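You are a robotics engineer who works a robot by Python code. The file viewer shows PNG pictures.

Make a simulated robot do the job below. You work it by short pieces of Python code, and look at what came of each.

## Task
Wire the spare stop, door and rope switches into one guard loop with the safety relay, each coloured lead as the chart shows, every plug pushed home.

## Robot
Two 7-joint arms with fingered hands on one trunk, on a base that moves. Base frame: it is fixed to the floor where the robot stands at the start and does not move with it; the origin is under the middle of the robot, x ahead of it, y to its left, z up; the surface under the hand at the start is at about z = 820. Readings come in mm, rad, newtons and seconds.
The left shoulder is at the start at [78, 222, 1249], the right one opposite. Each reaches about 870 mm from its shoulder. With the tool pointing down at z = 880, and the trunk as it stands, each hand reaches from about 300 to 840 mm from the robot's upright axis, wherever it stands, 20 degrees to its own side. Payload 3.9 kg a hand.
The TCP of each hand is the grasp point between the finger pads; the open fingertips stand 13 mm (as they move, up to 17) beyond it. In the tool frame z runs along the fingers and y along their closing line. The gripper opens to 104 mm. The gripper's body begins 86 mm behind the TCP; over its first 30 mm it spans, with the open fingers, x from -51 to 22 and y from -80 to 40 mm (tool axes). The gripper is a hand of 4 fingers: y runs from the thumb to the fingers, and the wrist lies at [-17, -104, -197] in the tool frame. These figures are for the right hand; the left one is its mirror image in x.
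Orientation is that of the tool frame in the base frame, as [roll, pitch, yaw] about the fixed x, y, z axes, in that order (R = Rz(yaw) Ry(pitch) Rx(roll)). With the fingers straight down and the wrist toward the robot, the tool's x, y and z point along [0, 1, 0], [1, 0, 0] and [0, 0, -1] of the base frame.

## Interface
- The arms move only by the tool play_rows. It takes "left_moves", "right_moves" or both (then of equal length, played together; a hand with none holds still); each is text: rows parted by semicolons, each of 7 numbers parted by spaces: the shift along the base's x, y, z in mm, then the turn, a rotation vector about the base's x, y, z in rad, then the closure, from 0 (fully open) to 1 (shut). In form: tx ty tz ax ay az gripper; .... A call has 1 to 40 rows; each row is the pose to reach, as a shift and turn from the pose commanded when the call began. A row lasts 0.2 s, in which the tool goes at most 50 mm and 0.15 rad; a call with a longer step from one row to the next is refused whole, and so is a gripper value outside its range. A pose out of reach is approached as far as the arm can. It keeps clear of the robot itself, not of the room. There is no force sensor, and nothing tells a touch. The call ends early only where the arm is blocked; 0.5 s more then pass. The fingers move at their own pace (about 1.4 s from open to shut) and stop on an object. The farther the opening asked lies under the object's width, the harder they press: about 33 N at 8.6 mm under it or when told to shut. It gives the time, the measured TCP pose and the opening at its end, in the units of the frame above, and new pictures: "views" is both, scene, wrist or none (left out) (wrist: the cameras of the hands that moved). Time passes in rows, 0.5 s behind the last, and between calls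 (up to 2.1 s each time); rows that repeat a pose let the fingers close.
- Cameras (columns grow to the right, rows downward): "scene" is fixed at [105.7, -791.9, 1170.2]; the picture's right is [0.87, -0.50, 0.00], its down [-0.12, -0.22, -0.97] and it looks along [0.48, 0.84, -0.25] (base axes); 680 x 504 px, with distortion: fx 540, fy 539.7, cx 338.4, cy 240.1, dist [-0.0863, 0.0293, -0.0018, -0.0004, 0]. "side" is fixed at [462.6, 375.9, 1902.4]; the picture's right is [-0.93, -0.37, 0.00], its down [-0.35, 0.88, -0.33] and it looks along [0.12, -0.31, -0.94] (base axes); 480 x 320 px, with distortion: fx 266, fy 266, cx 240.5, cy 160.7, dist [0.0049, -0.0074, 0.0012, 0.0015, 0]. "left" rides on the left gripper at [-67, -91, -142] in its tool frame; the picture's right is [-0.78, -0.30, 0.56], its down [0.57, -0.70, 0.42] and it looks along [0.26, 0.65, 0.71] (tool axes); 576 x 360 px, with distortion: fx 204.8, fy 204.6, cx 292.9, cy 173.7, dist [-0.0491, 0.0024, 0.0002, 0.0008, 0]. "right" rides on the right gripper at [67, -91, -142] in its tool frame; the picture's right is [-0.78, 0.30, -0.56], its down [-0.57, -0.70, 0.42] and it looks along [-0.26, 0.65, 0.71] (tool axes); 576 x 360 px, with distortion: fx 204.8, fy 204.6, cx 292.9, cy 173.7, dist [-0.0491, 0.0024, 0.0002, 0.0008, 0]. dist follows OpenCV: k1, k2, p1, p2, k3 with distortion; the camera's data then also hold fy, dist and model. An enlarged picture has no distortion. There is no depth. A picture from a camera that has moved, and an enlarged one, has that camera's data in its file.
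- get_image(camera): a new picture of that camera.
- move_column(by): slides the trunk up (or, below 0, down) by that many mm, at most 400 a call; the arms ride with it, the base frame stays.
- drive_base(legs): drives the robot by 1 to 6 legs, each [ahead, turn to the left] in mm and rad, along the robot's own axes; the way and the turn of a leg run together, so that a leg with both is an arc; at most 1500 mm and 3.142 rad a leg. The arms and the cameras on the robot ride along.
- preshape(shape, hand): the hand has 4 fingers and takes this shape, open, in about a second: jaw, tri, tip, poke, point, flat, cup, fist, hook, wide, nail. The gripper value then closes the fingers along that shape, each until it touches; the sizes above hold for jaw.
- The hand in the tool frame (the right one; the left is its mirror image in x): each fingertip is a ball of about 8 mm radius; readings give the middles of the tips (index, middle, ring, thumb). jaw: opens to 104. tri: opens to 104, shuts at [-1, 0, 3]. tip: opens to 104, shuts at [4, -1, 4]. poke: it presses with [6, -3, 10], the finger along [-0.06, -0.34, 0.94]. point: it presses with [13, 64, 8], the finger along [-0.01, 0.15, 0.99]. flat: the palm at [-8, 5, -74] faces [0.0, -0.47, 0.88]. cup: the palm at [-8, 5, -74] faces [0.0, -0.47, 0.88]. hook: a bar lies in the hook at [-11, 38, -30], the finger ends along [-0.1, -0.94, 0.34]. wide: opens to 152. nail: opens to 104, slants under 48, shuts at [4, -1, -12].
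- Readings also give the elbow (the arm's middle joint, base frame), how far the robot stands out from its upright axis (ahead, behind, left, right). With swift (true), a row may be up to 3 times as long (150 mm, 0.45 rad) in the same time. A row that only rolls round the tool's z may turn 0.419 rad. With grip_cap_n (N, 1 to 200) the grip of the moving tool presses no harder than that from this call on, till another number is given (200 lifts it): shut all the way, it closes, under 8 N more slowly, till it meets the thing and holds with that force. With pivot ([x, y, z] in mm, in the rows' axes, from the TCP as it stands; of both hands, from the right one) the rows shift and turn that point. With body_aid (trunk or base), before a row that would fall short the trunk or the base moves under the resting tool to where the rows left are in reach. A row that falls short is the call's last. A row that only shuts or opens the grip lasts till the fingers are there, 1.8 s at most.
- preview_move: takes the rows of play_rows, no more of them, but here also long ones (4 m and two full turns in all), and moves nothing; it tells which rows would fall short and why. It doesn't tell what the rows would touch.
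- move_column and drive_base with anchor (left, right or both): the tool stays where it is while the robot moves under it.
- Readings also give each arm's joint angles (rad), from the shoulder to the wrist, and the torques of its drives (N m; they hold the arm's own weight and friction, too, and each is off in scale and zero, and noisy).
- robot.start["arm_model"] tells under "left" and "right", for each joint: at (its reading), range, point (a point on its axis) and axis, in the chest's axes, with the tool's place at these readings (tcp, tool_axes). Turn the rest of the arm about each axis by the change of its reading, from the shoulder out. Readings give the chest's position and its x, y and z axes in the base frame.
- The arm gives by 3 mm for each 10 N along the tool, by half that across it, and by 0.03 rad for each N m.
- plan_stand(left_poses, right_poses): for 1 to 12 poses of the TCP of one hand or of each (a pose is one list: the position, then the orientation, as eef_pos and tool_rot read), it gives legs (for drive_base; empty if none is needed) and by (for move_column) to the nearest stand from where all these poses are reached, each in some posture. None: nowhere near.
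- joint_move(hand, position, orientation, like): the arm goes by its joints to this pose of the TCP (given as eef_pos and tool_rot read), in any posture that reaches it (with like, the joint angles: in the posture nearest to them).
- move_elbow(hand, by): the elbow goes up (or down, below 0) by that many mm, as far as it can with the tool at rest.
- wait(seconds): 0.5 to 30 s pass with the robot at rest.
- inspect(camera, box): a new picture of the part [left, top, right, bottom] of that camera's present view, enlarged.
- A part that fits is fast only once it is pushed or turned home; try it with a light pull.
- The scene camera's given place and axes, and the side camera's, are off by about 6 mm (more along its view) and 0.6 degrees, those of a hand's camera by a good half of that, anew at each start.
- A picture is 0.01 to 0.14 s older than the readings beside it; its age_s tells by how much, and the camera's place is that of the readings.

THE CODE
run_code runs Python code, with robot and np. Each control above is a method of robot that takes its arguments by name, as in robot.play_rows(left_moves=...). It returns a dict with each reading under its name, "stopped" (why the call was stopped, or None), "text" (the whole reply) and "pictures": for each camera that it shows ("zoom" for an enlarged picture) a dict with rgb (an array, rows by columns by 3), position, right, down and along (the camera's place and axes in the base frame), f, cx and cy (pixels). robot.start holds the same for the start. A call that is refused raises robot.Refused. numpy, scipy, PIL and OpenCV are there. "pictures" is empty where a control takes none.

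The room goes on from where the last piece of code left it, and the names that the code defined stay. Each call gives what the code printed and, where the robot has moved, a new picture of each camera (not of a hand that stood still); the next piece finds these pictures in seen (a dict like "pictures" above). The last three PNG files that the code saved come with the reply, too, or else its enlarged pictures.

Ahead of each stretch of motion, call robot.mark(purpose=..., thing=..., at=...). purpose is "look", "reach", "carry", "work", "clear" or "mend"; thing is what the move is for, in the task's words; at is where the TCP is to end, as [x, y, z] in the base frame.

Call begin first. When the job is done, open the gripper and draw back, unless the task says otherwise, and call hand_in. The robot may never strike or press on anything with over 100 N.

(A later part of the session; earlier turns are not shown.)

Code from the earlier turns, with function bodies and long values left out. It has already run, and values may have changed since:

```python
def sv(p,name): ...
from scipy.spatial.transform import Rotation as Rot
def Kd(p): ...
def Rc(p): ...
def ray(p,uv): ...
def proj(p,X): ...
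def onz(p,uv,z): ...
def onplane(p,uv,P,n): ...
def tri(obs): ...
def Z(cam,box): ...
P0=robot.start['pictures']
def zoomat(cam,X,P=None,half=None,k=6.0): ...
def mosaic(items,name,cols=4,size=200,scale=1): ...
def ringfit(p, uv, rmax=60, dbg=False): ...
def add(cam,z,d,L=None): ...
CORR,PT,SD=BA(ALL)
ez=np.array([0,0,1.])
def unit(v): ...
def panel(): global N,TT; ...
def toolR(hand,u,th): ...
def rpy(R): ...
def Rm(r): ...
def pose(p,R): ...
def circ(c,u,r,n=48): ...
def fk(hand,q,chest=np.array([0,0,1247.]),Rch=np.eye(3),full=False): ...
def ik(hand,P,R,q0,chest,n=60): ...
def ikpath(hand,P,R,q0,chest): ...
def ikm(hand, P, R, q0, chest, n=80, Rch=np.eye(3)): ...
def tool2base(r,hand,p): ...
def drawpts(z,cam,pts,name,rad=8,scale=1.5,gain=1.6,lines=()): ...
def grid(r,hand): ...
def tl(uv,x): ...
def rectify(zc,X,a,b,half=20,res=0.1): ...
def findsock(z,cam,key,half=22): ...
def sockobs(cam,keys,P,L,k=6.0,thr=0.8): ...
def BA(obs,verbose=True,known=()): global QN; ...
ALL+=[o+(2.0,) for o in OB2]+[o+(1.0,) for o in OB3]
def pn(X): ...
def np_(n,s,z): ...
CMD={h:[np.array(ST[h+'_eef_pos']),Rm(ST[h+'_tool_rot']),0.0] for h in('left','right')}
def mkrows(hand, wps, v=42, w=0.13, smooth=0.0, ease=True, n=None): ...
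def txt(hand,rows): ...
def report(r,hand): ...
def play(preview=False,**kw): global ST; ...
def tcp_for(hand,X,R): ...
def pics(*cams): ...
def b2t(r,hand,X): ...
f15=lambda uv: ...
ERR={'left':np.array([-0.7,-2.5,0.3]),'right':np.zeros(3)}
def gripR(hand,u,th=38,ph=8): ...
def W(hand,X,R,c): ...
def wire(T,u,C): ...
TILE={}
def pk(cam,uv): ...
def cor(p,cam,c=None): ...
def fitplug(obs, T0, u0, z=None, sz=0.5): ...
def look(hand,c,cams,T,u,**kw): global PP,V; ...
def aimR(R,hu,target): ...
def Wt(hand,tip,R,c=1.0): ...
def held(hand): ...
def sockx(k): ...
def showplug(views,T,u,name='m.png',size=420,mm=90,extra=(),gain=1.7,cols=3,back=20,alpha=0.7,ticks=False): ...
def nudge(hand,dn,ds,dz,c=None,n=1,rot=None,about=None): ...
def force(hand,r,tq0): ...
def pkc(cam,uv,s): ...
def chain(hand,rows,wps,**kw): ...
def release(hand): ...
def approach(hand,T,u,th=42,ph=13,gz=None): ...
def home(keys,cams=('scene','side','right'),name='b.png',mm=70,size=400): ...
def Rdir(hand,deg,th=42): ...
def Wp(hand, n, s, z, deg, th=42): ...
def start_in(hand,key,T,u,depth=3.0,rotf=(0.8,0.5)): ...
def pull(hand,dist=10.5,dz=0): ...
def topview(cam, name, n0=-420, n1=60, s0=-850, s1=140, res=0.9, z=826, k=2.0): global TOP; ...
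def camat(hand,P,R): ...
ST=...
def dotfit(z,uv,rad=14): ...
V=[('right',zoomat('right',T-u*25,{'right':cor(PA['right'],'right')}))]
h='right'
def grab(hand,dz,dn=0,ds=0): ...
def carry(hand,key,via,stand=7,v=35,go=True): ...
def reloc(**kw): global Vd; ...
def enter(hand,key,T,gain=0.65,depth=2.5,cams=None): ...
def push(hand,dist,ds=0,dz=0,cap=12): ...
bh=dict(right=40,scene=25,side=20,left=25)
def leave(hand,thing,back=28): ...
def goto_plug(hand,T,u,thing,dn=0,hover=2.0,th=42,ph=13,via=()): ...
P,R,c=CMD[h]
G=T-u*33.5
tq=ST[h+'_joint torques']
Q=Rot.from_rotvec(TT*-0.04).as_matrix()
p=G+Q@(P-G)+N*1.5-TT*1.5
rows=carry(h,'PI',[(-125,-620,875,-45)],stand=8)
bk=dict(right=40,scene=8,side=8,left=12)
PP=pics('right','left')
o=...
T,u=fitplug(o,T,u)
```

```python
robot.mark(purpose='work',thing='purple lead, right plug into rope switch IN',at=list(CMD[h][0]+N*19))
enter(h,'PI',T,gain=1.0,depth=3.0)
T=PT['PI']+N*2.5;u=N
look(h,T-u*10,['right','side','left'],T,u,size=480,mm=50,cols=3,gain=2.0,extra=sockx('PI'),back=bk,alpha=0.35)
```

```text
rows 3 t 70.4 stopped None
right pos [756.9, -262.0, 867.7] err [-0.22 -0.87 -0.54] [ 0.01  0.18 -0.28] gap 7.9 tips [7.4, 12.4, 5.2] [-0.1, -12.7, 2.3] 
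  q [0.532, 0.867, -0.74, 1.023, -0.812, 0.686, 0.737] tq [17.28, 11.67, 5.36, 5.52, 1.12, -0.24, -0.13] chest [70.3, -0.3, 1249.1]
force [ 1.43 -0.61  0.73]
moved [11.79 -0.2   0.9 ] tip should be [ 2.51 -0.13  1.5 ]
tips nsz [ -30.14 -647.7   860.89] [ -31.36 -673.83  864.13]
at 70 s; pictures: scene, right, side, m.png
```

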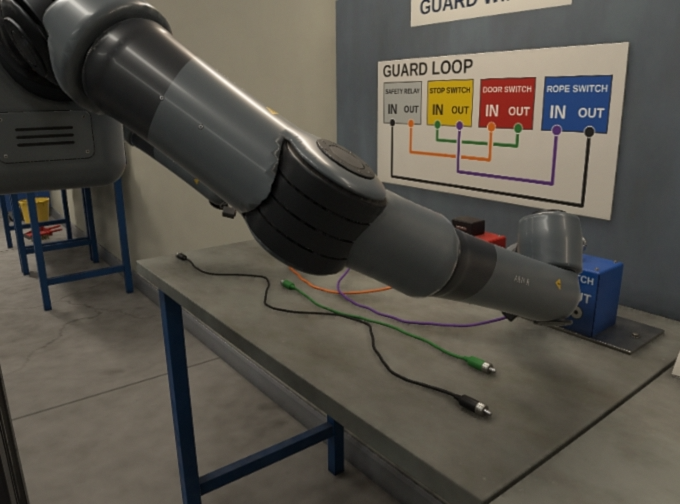

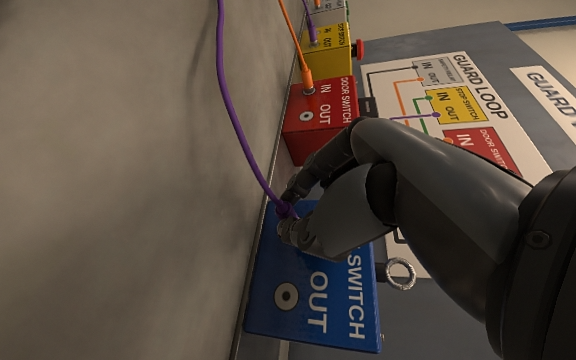

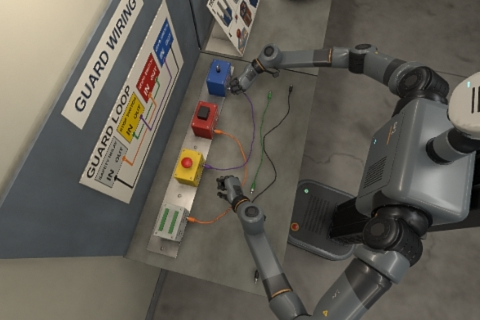

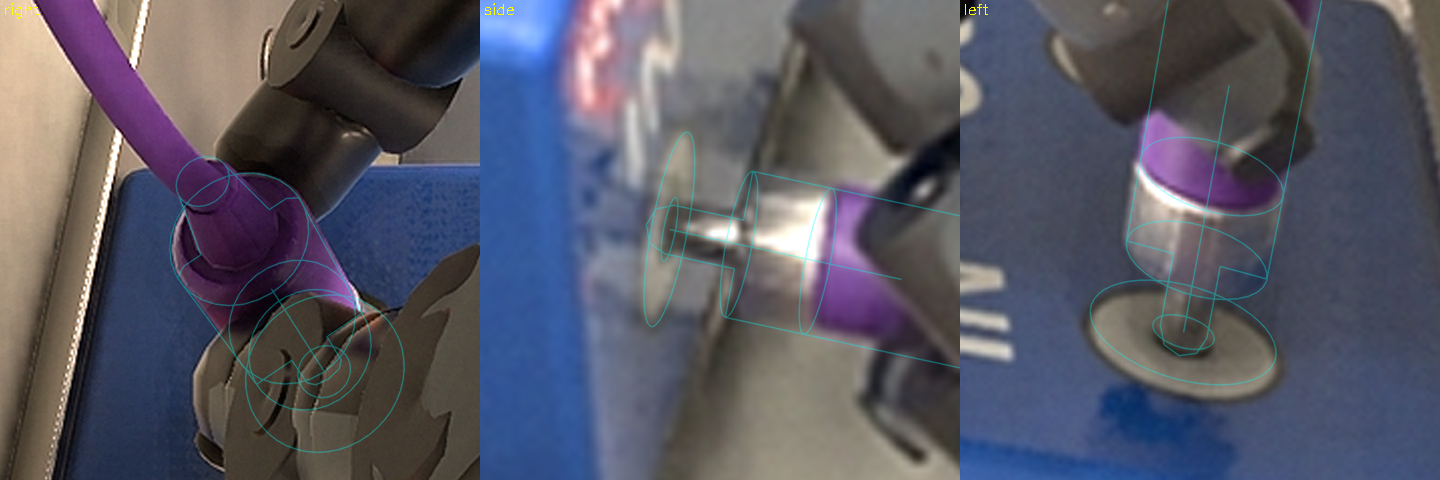

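```python
push(h,17.5,0,-0.5)
T=PT['PI']+N*10;u=N
look(h,T-u*25,['right','side','left'],T,u,size=480,mm=60,cols=3,gain=2.0,back=bh,alpha=0.35,extra=sockx('PI')[1:2])
```

```text
rows 5 t 71.9 stopped None
right pos [767.7, -258.6, 866.9] err [-6.76  0.15 -0.84] [-0.08  0.43  0.01] gap 9.4 tips [7.3, 10.7, 3.6] [-0.1, -12.7, 2.3] 
  q [0.586, 0.824, -0.763, 0.935, -0.812, 0.712, 0.726] tq [24.43, 9.88, 7.06, 6.0, 1.81, -1.49, -0.58] chest [66.0, -1.3, 1249.9]
force [14.46  1.51  1.1 ]
tips nsz [ -20.38 -647.46  861.07] [ -20.15 -671.93  863.35]
at 72 s; pictures: scene, right, side, m.png
```

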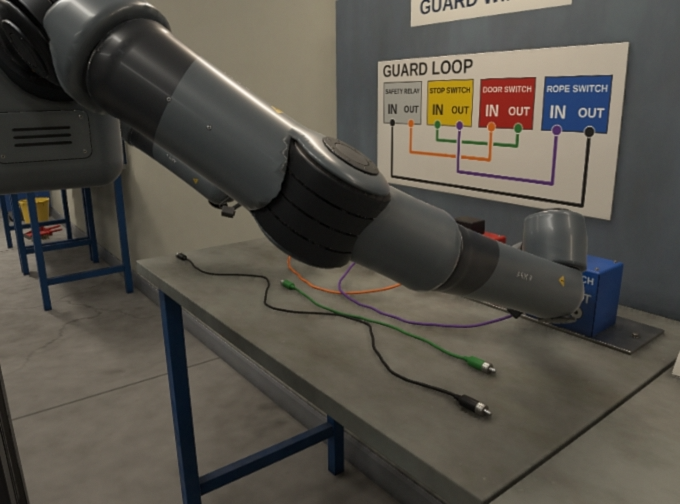

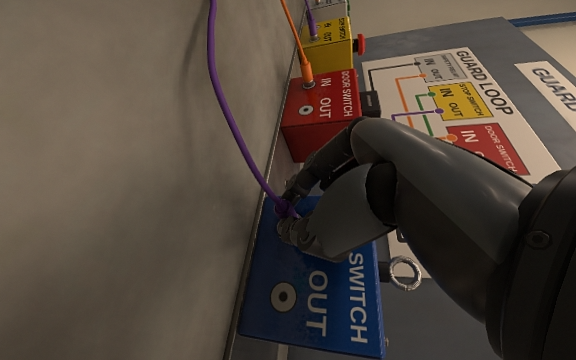

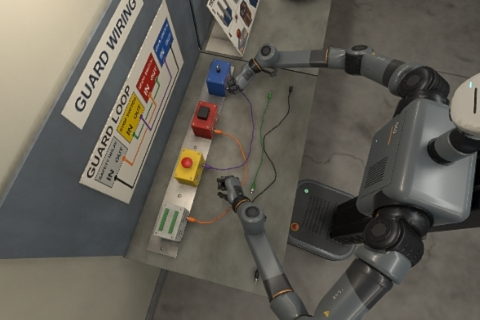

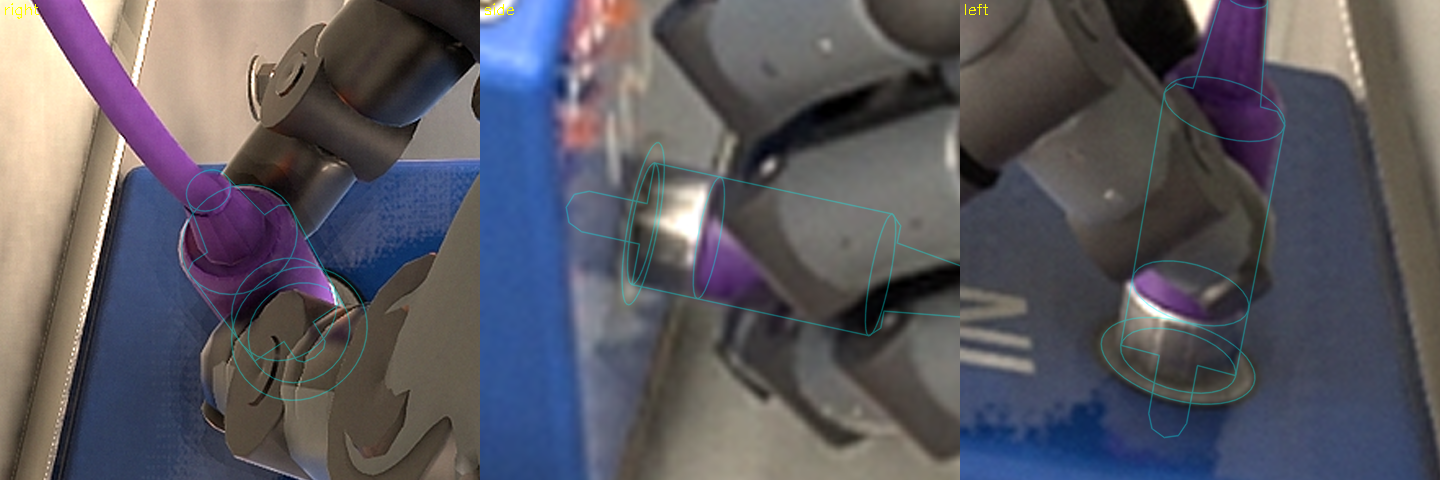

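```python
robot.mark(purpose='work',thing='purple lead, right plug: light pull test',at=list(CMD[h][0]-N*12))
pull(h,12,dz=0.5)
look(h,T-u*25,['right','side','left'],T,u,size=420,mm=60,cols=3,gain=2.0,back=bh,alpha=0.35,name='a.png',extra=sockx('PI')[1:2])
T=PT['gRT'].copy();u=unit(T-PT['gRE'])
look(h,T-u*25,['scene','side'],T,u,size=480,mm=90,cols=3,gain=1.8,back=27,alpha=0.35)
tile_keep=dict(TILE);topview('side','b.png',k=3);
```

```text
rows 2 t 72.8 stopped None
right pos [764.1, -259.7, 866.7] err [ 1.53  0.68 -1.54] [-0.09 -0.09 -0.26] gap 9.1 tips [7.3, 10.7, 3.6] [-2.2, -11.8, 1.6] 
  q [0.555, 0.85, -0.749, 0.988, -0.81, 0.691, 0.728] tq [15.69, 10.48, 4.88, 5.61, 1.14, 0.56, -0.04] chest [71.2, -0.3, 1249.6]
force [-2.23  0.84  0.91]
tips nsz [ -23.99 -648.07  860.85] [ -22.7  -672.15  865.2 ]
tips nsz [ -23.99 -648.07  860.85] [ -22.7  -672.15  865.2 ]
at 73 s; pictures: scene, side, a.png, m.png, b.png
```

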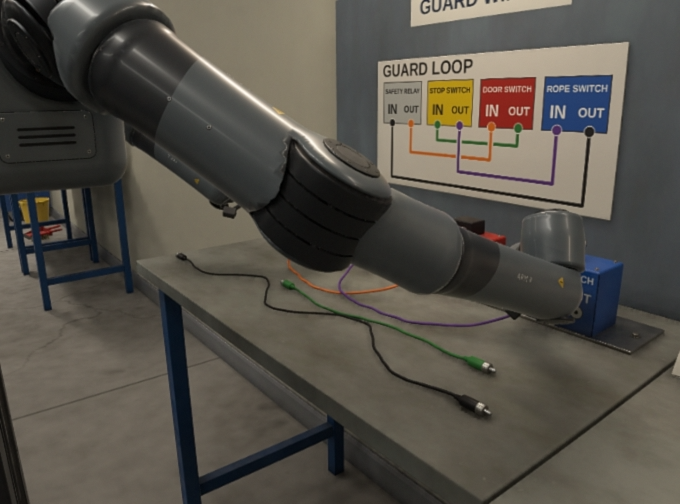

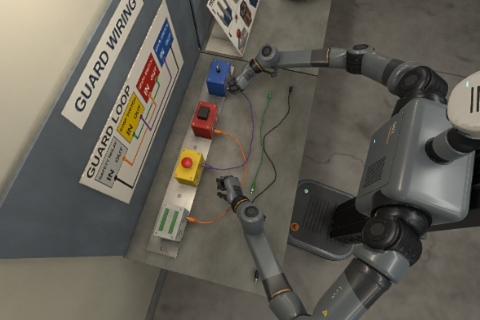

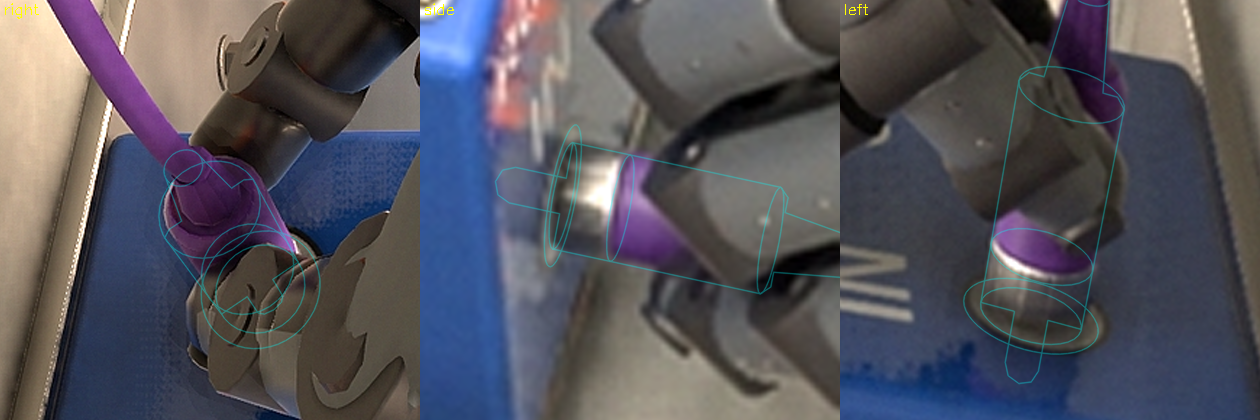

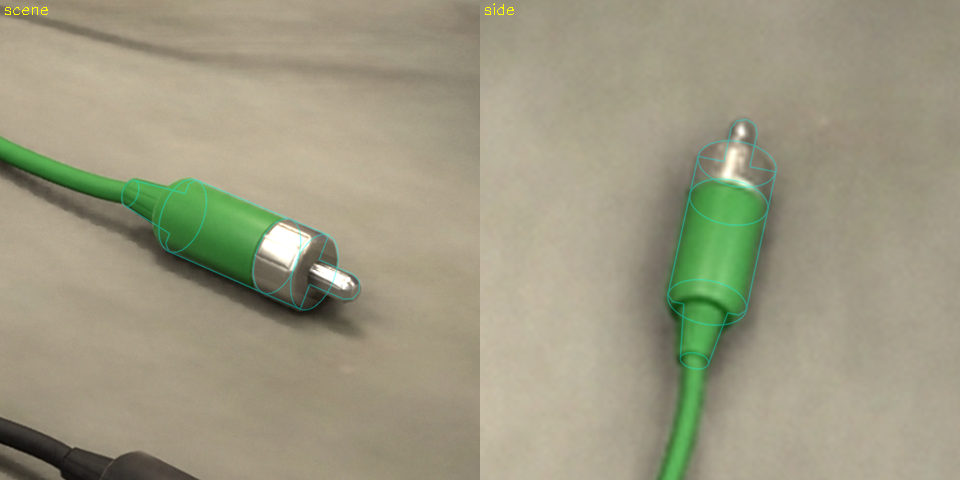

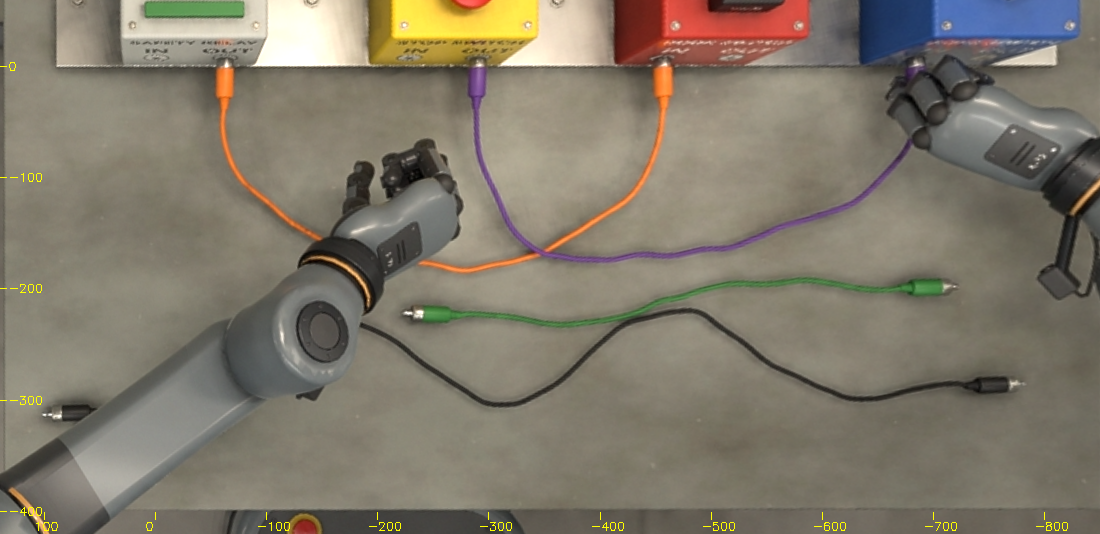

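```python
leave(h,'purple lead, right plug')
ERR['right']=np.array([-0.2,0.8,0.6])
r=goto_plug(h,T,u,'green lead, right plug',dn=0.5)
look(h,T-u*30,['right','scene'],T,u,size=480,mm=80,gain=2.0,alpha=0.35,back=28,name='a.png')
home(['PI'],cams=('scene','side','left'))
```

```text
rows 4 t 75.0 stopped None
right pos [735.4, -266.1, 892.8] err [ 0.57 -1.91 -3.44] [-0.11  0.03 -0.24] gap 30.2 tips [8.4, 20.6, 4.5] [0.4, -22.4, 1.4] 
  q [0.473, 0.983, -0.723, 1.201, -0.826, 0.648, 0.82] tq [15.28, 10.91, 5.7, 4.99, 1.21, 0.05, -0.12] chest [70.8, -0.1, 1249.6]
15 every row is in reach
rows 15 t 78.5 stopped None
right pos [594.4, -311.8, 833.7] err [-0.18  0.22 -0.71] [ 0.18 -0.06  0.05] gap 30.5 tips [8.4, 20.6, 4.5] [-1.0, -21.3, 1.9] 
  q [0.764, 1.101, -1.609, 1.901, -0.065, -1.47, 1.412] tq [11.69, 7.36, 4.2, 4.78, -0.71, -0.05, -0.07] chest [70.1, -0.3, 1247.8]
tips nsz [-176.42 -688.47  828.01] [-219.4  -687.68  829.71]
at 79 s; pictures: scene, right, side, a.png, b.png
```

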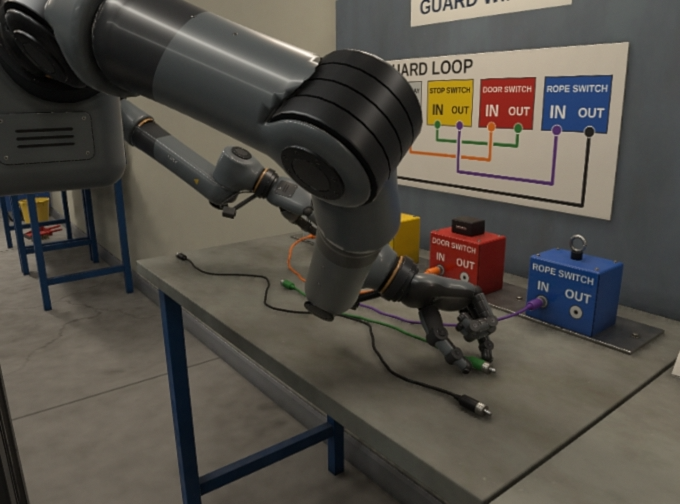

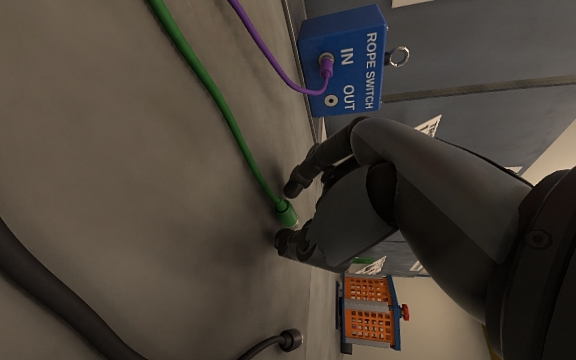

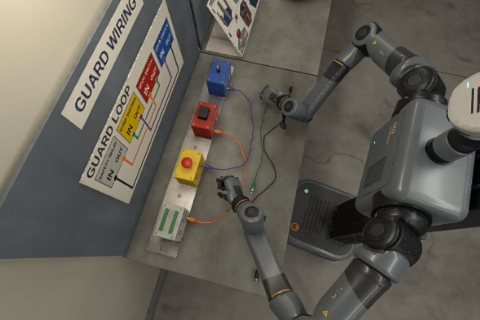

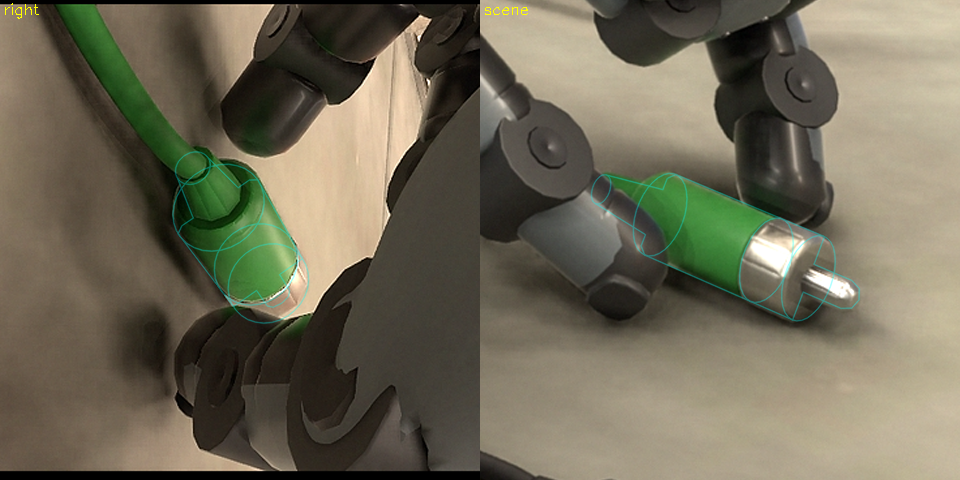

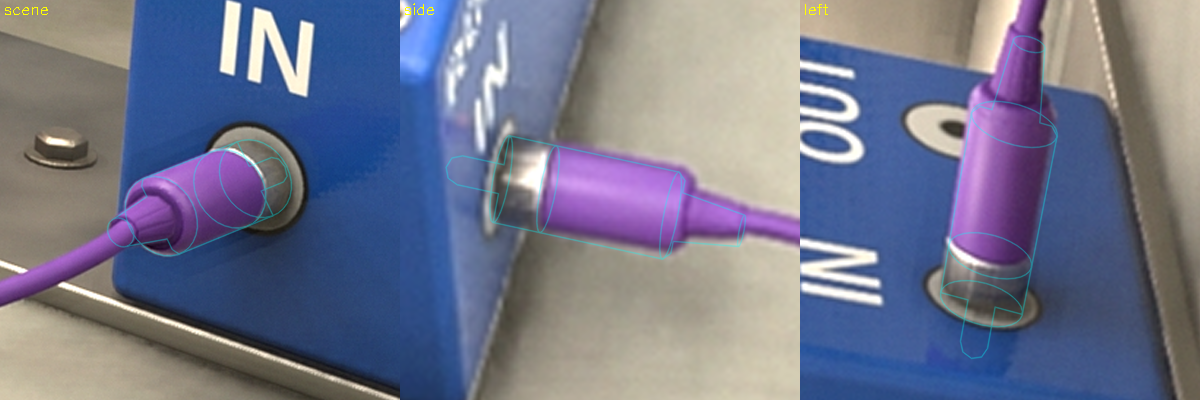

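```python
grab(h,1.7)
print('nominal',b2t(ST,h,T),u@Rm(ST[h+'_tool_rot']))
look(h,T-u*30,['right','scene'],T,u,size=480,mm=70,gain=2.0,alpha=0.4,back=28)
HT=np.array([-18.4,6.3,28.4]);ERR['right']=np.array([0.0,-0.4,0.0])
rows=carry(h,'DO',[(-160,-630,885,-60),(-100,-520,880,-12)],stand=8)
```

```text
rows 2 t 79.4 stopped None
right pos [595.2, -311.3, 836.1] err [0.62 0.72 3.39] [ 0.22 -0.55  0.01] gap 13.5 tips [8.5, 15.4, 4.8] [0.2, -15.9, 2.6] 
  q [0.764, 1.1, -1.607, 1.899, -0.072, -1.471, 1.417] tq [7.45, 6.73, 2.6, 3.92, 0.47, 0.1, -0.11] chest [70.1, -0.0, 1247.8]
force [-2.4  -1.11 -5.21]
nominal [-18.86   2.71  27.15] [-0.73  0.17  0.66]
tips nsz [-180.56 -687.49  829.48] [-212.95 -687.64  831.49]
17 rows every row is in reach
right fingertips at the last pose, as now bent (base frame): [[722.0, -88.0, 862.0], [702.0, -114.0, 909.0], [710.0, -120.0, 927.0], [726.0, -118.0, 865.0]]
at 80 s; pictures: scene, right, side, m.png
```

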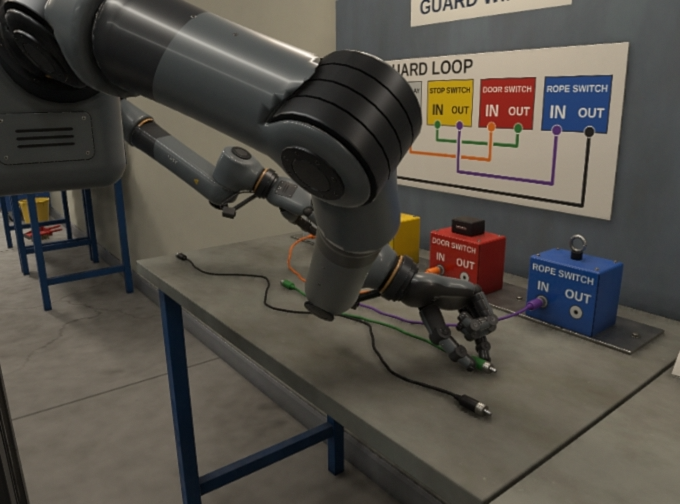

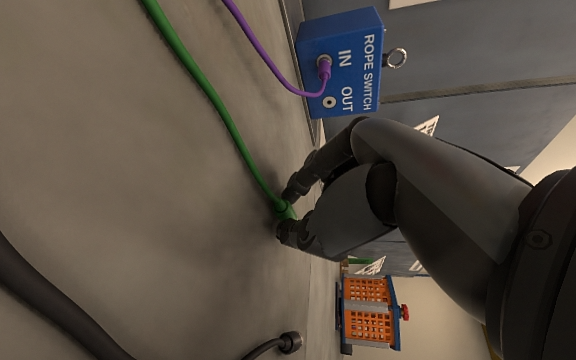

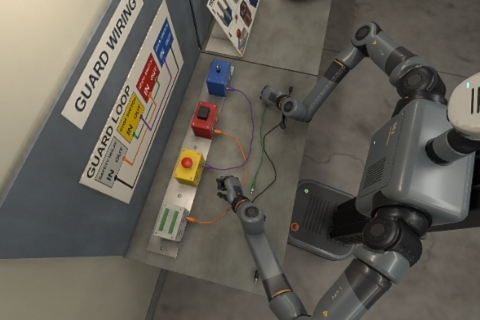

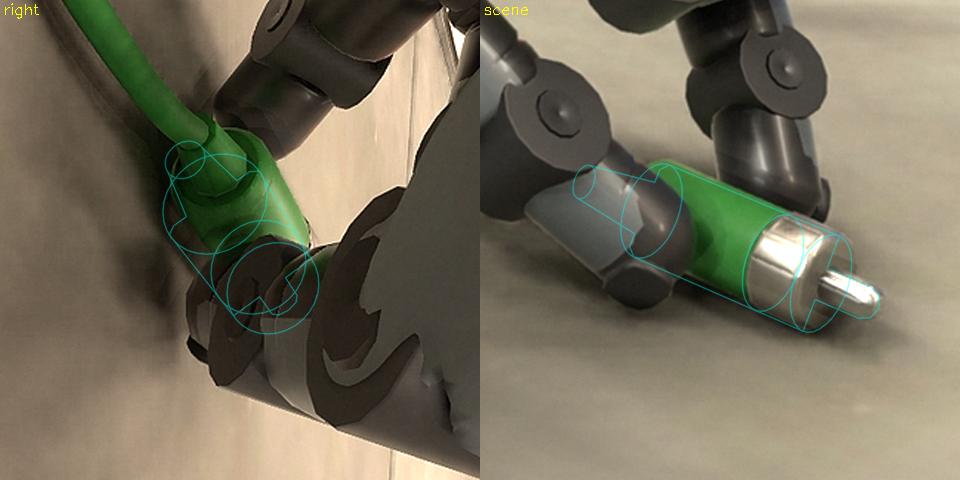

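```python
robot.mark(purpose='carry',thing='green lead, right plug to door switch OUT',at=list(rows[-1][0]))
r=play(right=rows);TQ0=ST[h+'_joint torques']
T=PT['DO']-N*8;u=N
PP=pics('right','left');sockobs('left',['DO','PO'],PP,ALL,k=6,thr=0.85);sockobs('right',['SI','RI'],PP,ALL,k=5,thr=0.85)
zq=Z('right',[380,60,520,180]);zq_=cor(zq,'right')
for k in('cRO','cSI','cSO'):
    uv=proj(zq_,PT[k])[0]
    if 10<uv[0]<560 and 10<uv[1]<345:
        c,a=dotfit(zq,uv,9);print(k,c-uv,a)
BA(ALL,False)
look(h,T-u*10,['right','scene','side','left'],T,u,size=560,mm=60,cols=2,gain=1.8,extra=sockx('DO'),back=bk,alpha=0.4);Vd=dict(V)
```

```text
rows 17 t 83.3 stopped None
right pos [723.1, -104.9, 868.2] err [-1.3  -0.41 -0.69] [ 0.04  0.35 -0.19] gap 6.4 tips [8.1, 11.8, 4.7] [-0.6, -13.3, 2.3] 
  q [0.688, 0.89, -1.11, 1.349, -0.869, 0.262, 1.042] tq [16.48, 7.8, 5.74, 5.61, 0.78, -0.21, -0.06] chest [70.4, 0.2, 1244.9]
left DO 0.95 [1.93 0.47]
left PO 0.21 [-5.2   3.37]
right SI 0.68 [ 1.22 -1.1 ]
right RI 0.49 [ 2.49 -0.88]
cRO [-0.77 -0.25] 246
cSI [2.23 5.53] 10678
cSO [-115.    -48.86] 28656
tips nsz [ -43.23 -487.89  861.22] [ -43.22 -514.31  864.86]
at 83 s; pictures: scene, right, side, m.png
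```

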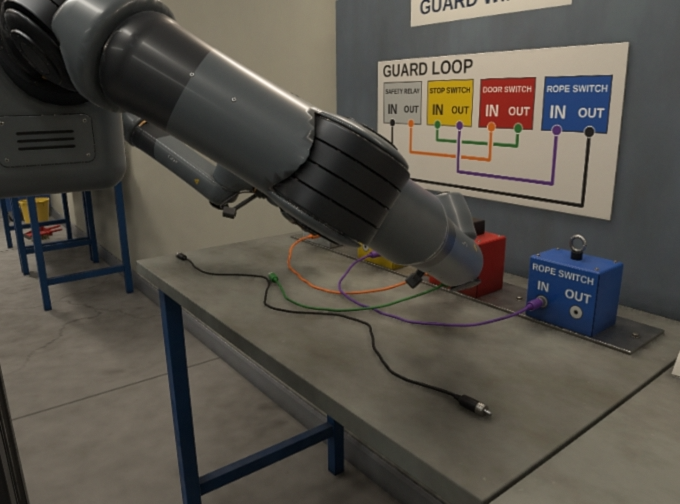

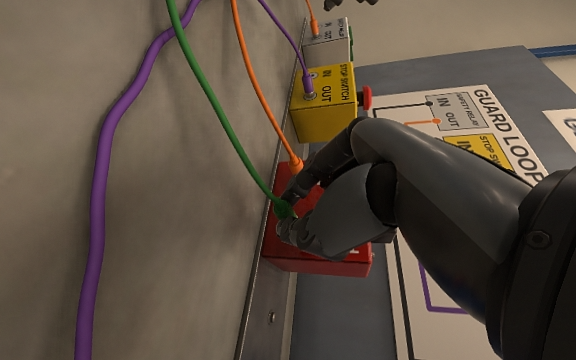

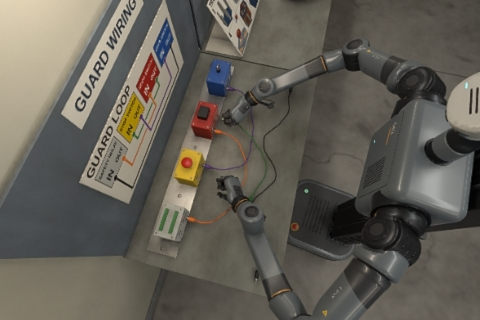

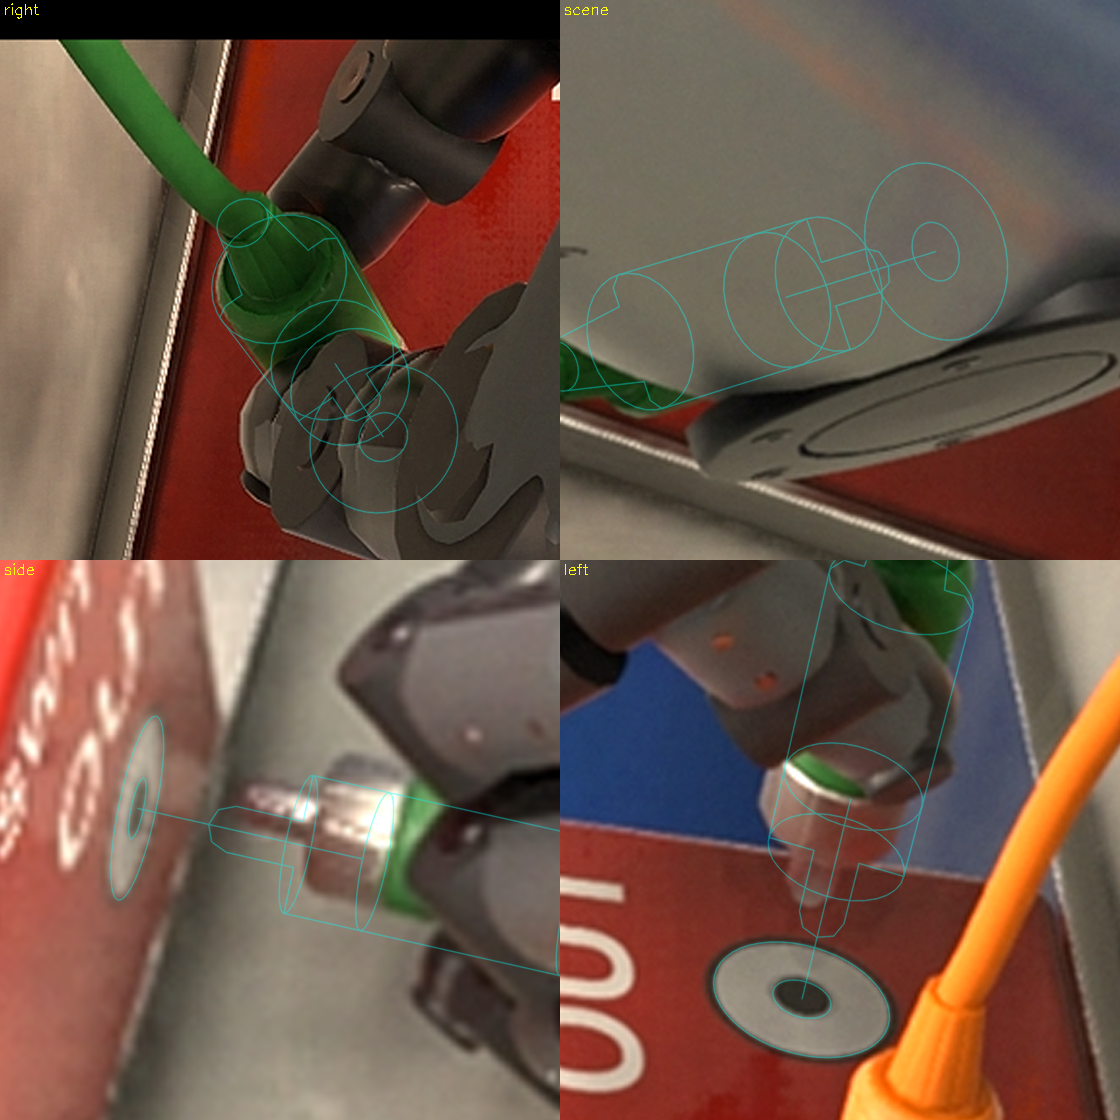

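```python
o=[pkc('side',(259,803),51.5),pkc('side',(403,838),35.5),pkc('left',(813,884),51.5),pkc('left',(849,756),35.5),pkc('right',(248,216),0.5),pkc('right',(280,265),12)]
T,u=fitplug(o,T,u);print(pn(T)-pn(PT['DO']),np.degrees(u@TT),np.degrees(u[2]))
showplug([v for v in V if v[0]!='scene'],T,u,size=480,mm=50,cols=3,gain=2.0,extra=sockx('DO'),back=bk,alpha=0.35)
```

```text
fit res mm [0.13, 0.7, 0.43, 0.44, 0.27, 0.53]
[-10.2   -3.34   0.95] -3.479185793972401 -0.4316351965508997
at 83 s; pictures: m.png
```

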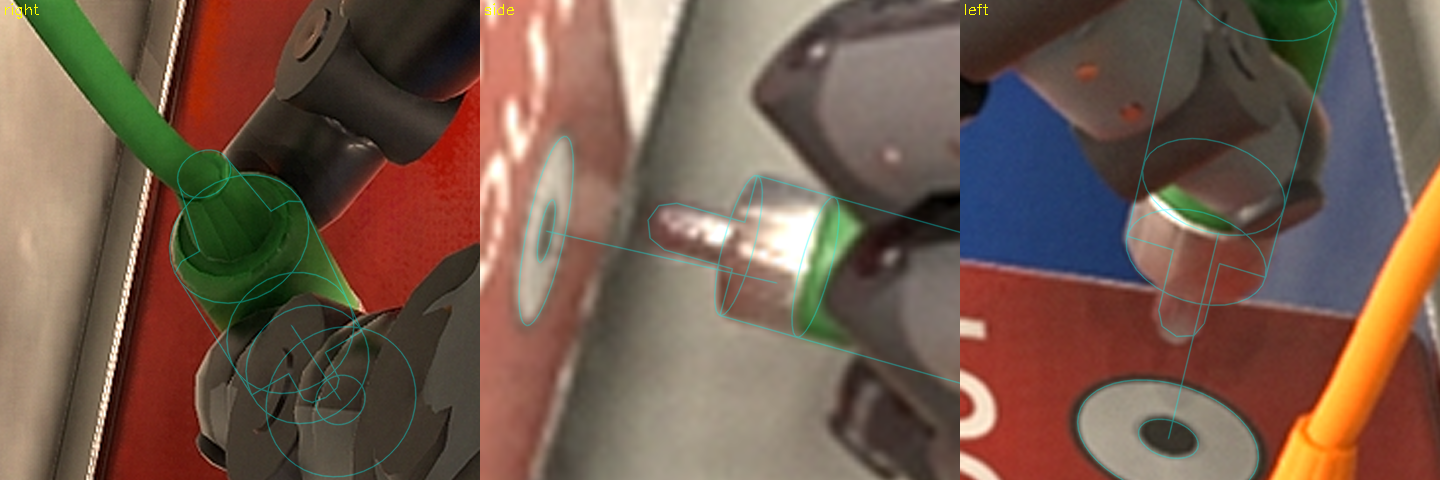

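```python
robot.mark(purpose='work',thing='green lead, right plug into door switch OUT',at=list(CMD[h][0]+N*20))
q0=ST[h+'_joint angles']
r1=nudge(h,3,2.9,-1.2,rot=ez*0.045,about=T)[-1]
r=play(right=[r1,(r1[0]+N*5,r1[1],1.0),(r1[0]+N*8.5,r1[1],1.0)]);print(force(h,ST,TQ0))
T=PT['DO']+N*1.0;u=N
PP=pics('left');
look(h,T-u*10,['right','side','left'],T,u,size=480,mm=50,cols=3,gain=2.0,extra=sockx('DO'),back=bk,alpha=0.35);Vd=dict(V)
```

```text
rows 3 t 84.4 stopped None
right pos [735.7, -101.4, 867.9] err [0.18 0.05 0.21] [ 0.15  0.05 -0.04] gap 6.3 tips [8.1, 11.8, 4.7] [1.1, -12.4, 3.7] 
  q [0.688, 0.833, -1.07, 1.264, -0.841, 0.347, 0.956] tq [16.71, 6.72, 6.24, 4.73, 0.96, -0.19, -0.17] chest [70.0, 0.2, 1244.9]
[ 2.43  1.24 -1.26]
tips nsz [ -30.87 -486.16  860.93] [ -29.78 -511.3   862.53]
at 84 s; pictures: scene, right, side, m.png
```

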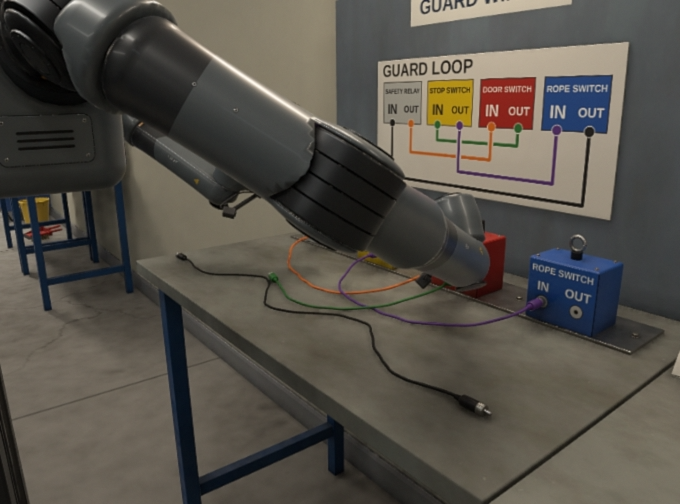

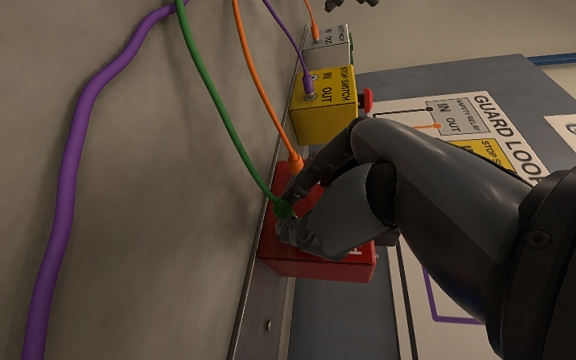

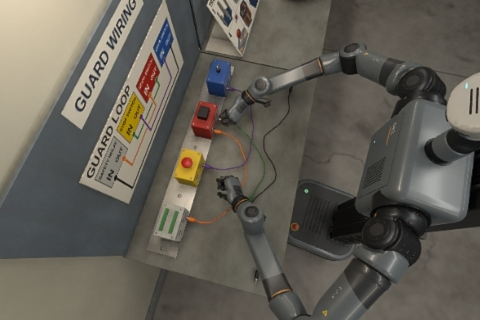

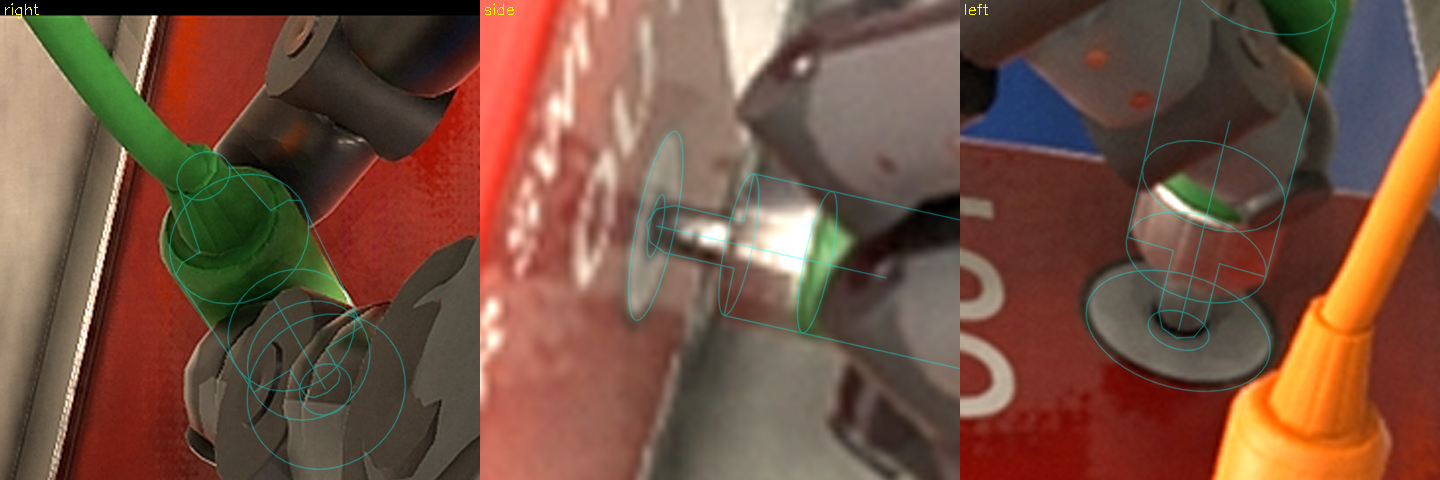

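```python
push(h,17.5,0,0.4)
T=PT['DO']+N*10;u=N
look(h,T-u*25,['right','side','left'],T,u,size=480,mm=60,cols=3,gain=2.0,back=bh,alpha=0.35,extra=sockx('DO')[1:2])
```

```text
rows 5 t 85.7 stopped None
right pos [746.6, -100.1, 866.4] err [-6.26 -1.03 -1.69] [ 0.18  0.22 -0.16] gap 7.5 tips [7.8, 9.5, 4.4] [-0.3, -12.0, 2.2] 
  q [0.717, 0.798, -1.073, 1.201, -0.829, 0.375, 0.948] tq [22.59, 7.08, 7.83, 2.98, 1.24, -1.22, -0.5] chest [68.9, -0.7, 1245.7]
force [10.57  1.79  0.36]
tips nsz [ -20.19 -488.66  859.51] [ -18.78 -511.42  863.11]
at 86 s; pictures: scene, right, side, m.png
```

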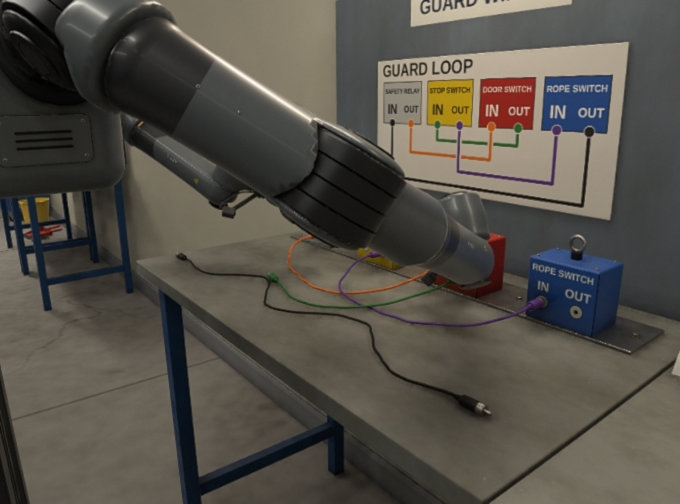

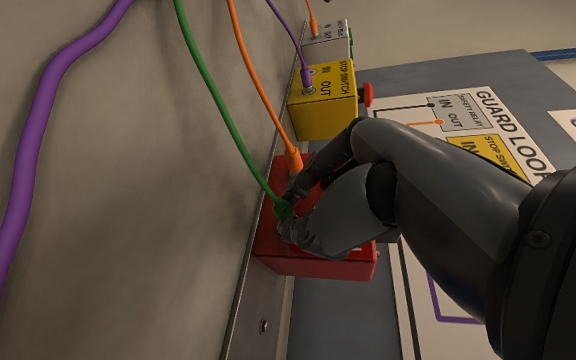

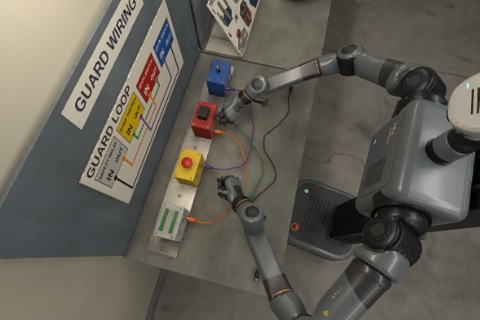

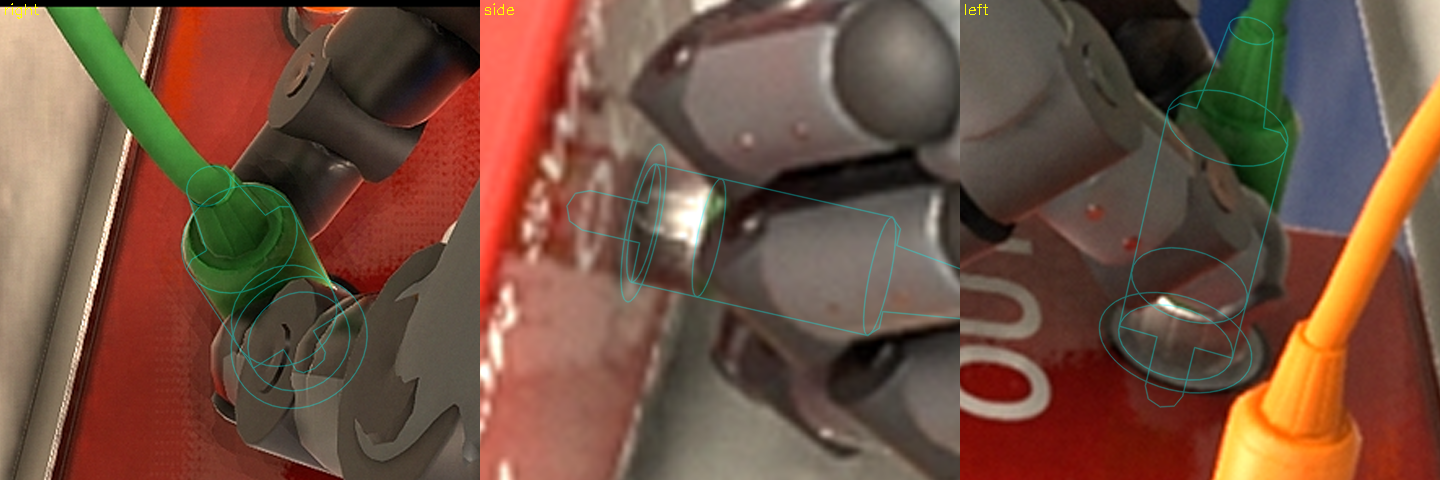

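```python
Vold=dict(V)
r=play(right=nudge(h,2.5,0,0.3),grip_cap_n=13);print(force(h,ST,TQ0))
look(h,T-u*25,['right','side','left'],T,u);Vd=dict(V)
showplug([('side',Vold['side']),('side',Vd['side']),('left',Vold['left']),('left',Vd['left'])],T,u,size=440,mm=45,cols=2,gain=2.0,back=18,alpha=0.35,extra=sockx('DO')[1:2])
```

```text
rows 1 t 86.2 stopped None
right pos [747.0, -100.0, 866.3] err [-8.34 -1.26 -2.09] [0.12 0.46 0.11] gap 7.4 tips [7.8, 9.5, 4.4] [-0.3, -12.0, 2.2] 
  q [0.719, 0.792, -1.072, 1.194, -0.827, 0.379, 0.946] tq [23.5, 7.67, 8.09, 3.56, 1.17, -1.58, -0.52] chest [67.0, -0.6, 1246.2]
[11.51  1.5   1.18]
tips nsz [ -19.86 -488.63  859.41] [ -18.33 -511.37  863.01]
at 86 s; pictures: scene, side, m.png
```

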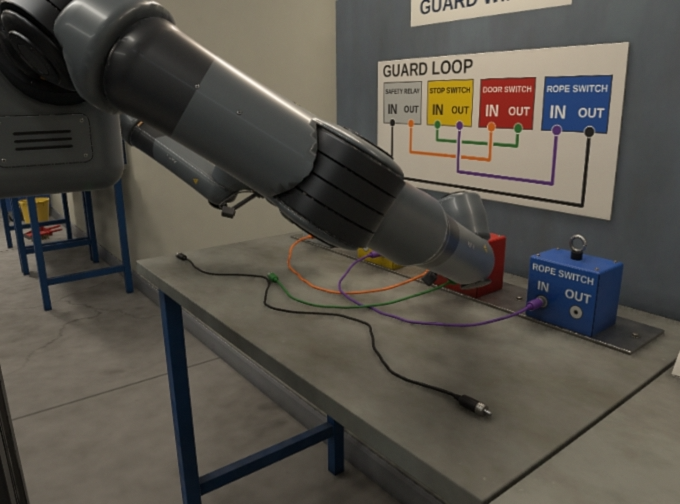

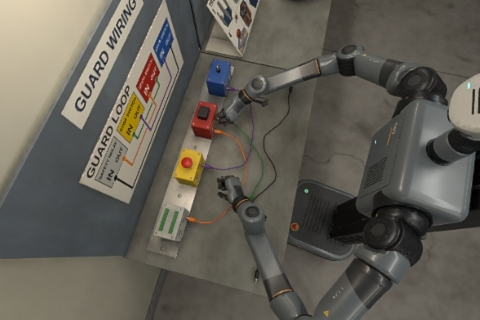

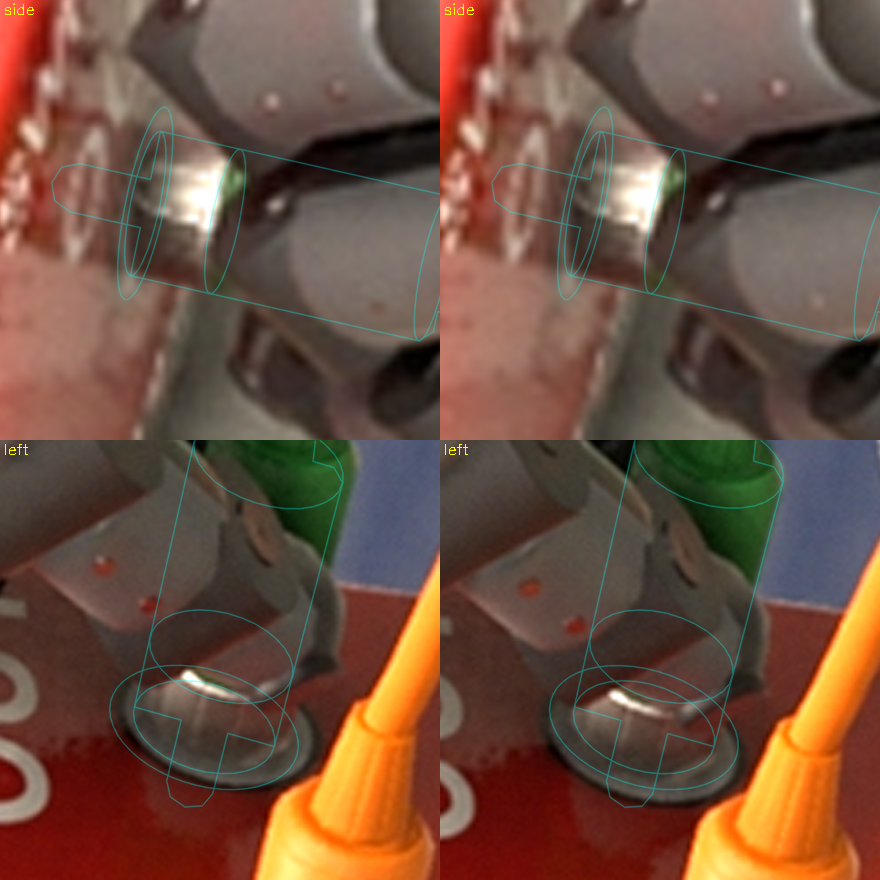

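```python
robot.mark(purpose='work',thing='green lead, right plug: light pull test',at=list(CMD[h][0]-N*13))
pull(h,13,dz=0.3)
look(h,T-u*25,['right','side','left'],T,u,size=420,mm=60,cols=3,gain=2.0,back=bh,alpha=0.35,name='a.png',extra=sockx('DO')[1:2])
topview('side','b.png',k=3)
G=onz(cor(PP['side'],'side'),(250,200),829)
G=onz(cor(P0['scene'],'scene'),(274,277),829);print(pn(G))
T=G+TT*27;u=TT.copy()
look(h,G,['scene','side','left'],T,u,size=480,mm=130,cols=3,gain=1.8,back=27,alpha=0.2)
```

```text
rows 2 t 87.1 stopped None
right pos [744.6, -101.1, 868.3] err [ 2.14 -0.6  -0.39] [ 0.2   0.04 -0.23] gap 7.8 tips [7.9, 11.4, 3.6] [-2.1, -11.8, 1.9] 
  q [0.702, 0.817, -1.068, 1.234, -0.833, 0.358, 0.948] tq [15.91, 6.86, 5.39, 6.06, 0.93, 0.31, -0.08] chest [72.1, -0.5, 1244.2]
force [-2.    0.98  0.32]
tips nsz [ -22.62 -487.52  862.22] [ -19.77 -512.32  866.45]
[-221.08 -193.67  829.  ]
tips nsz [ -22.62 -487.52  862.22] [ -19.77 -512.32  866.45]
at 87 s; pictures: scene, side, a.png, b.png, m.png
```

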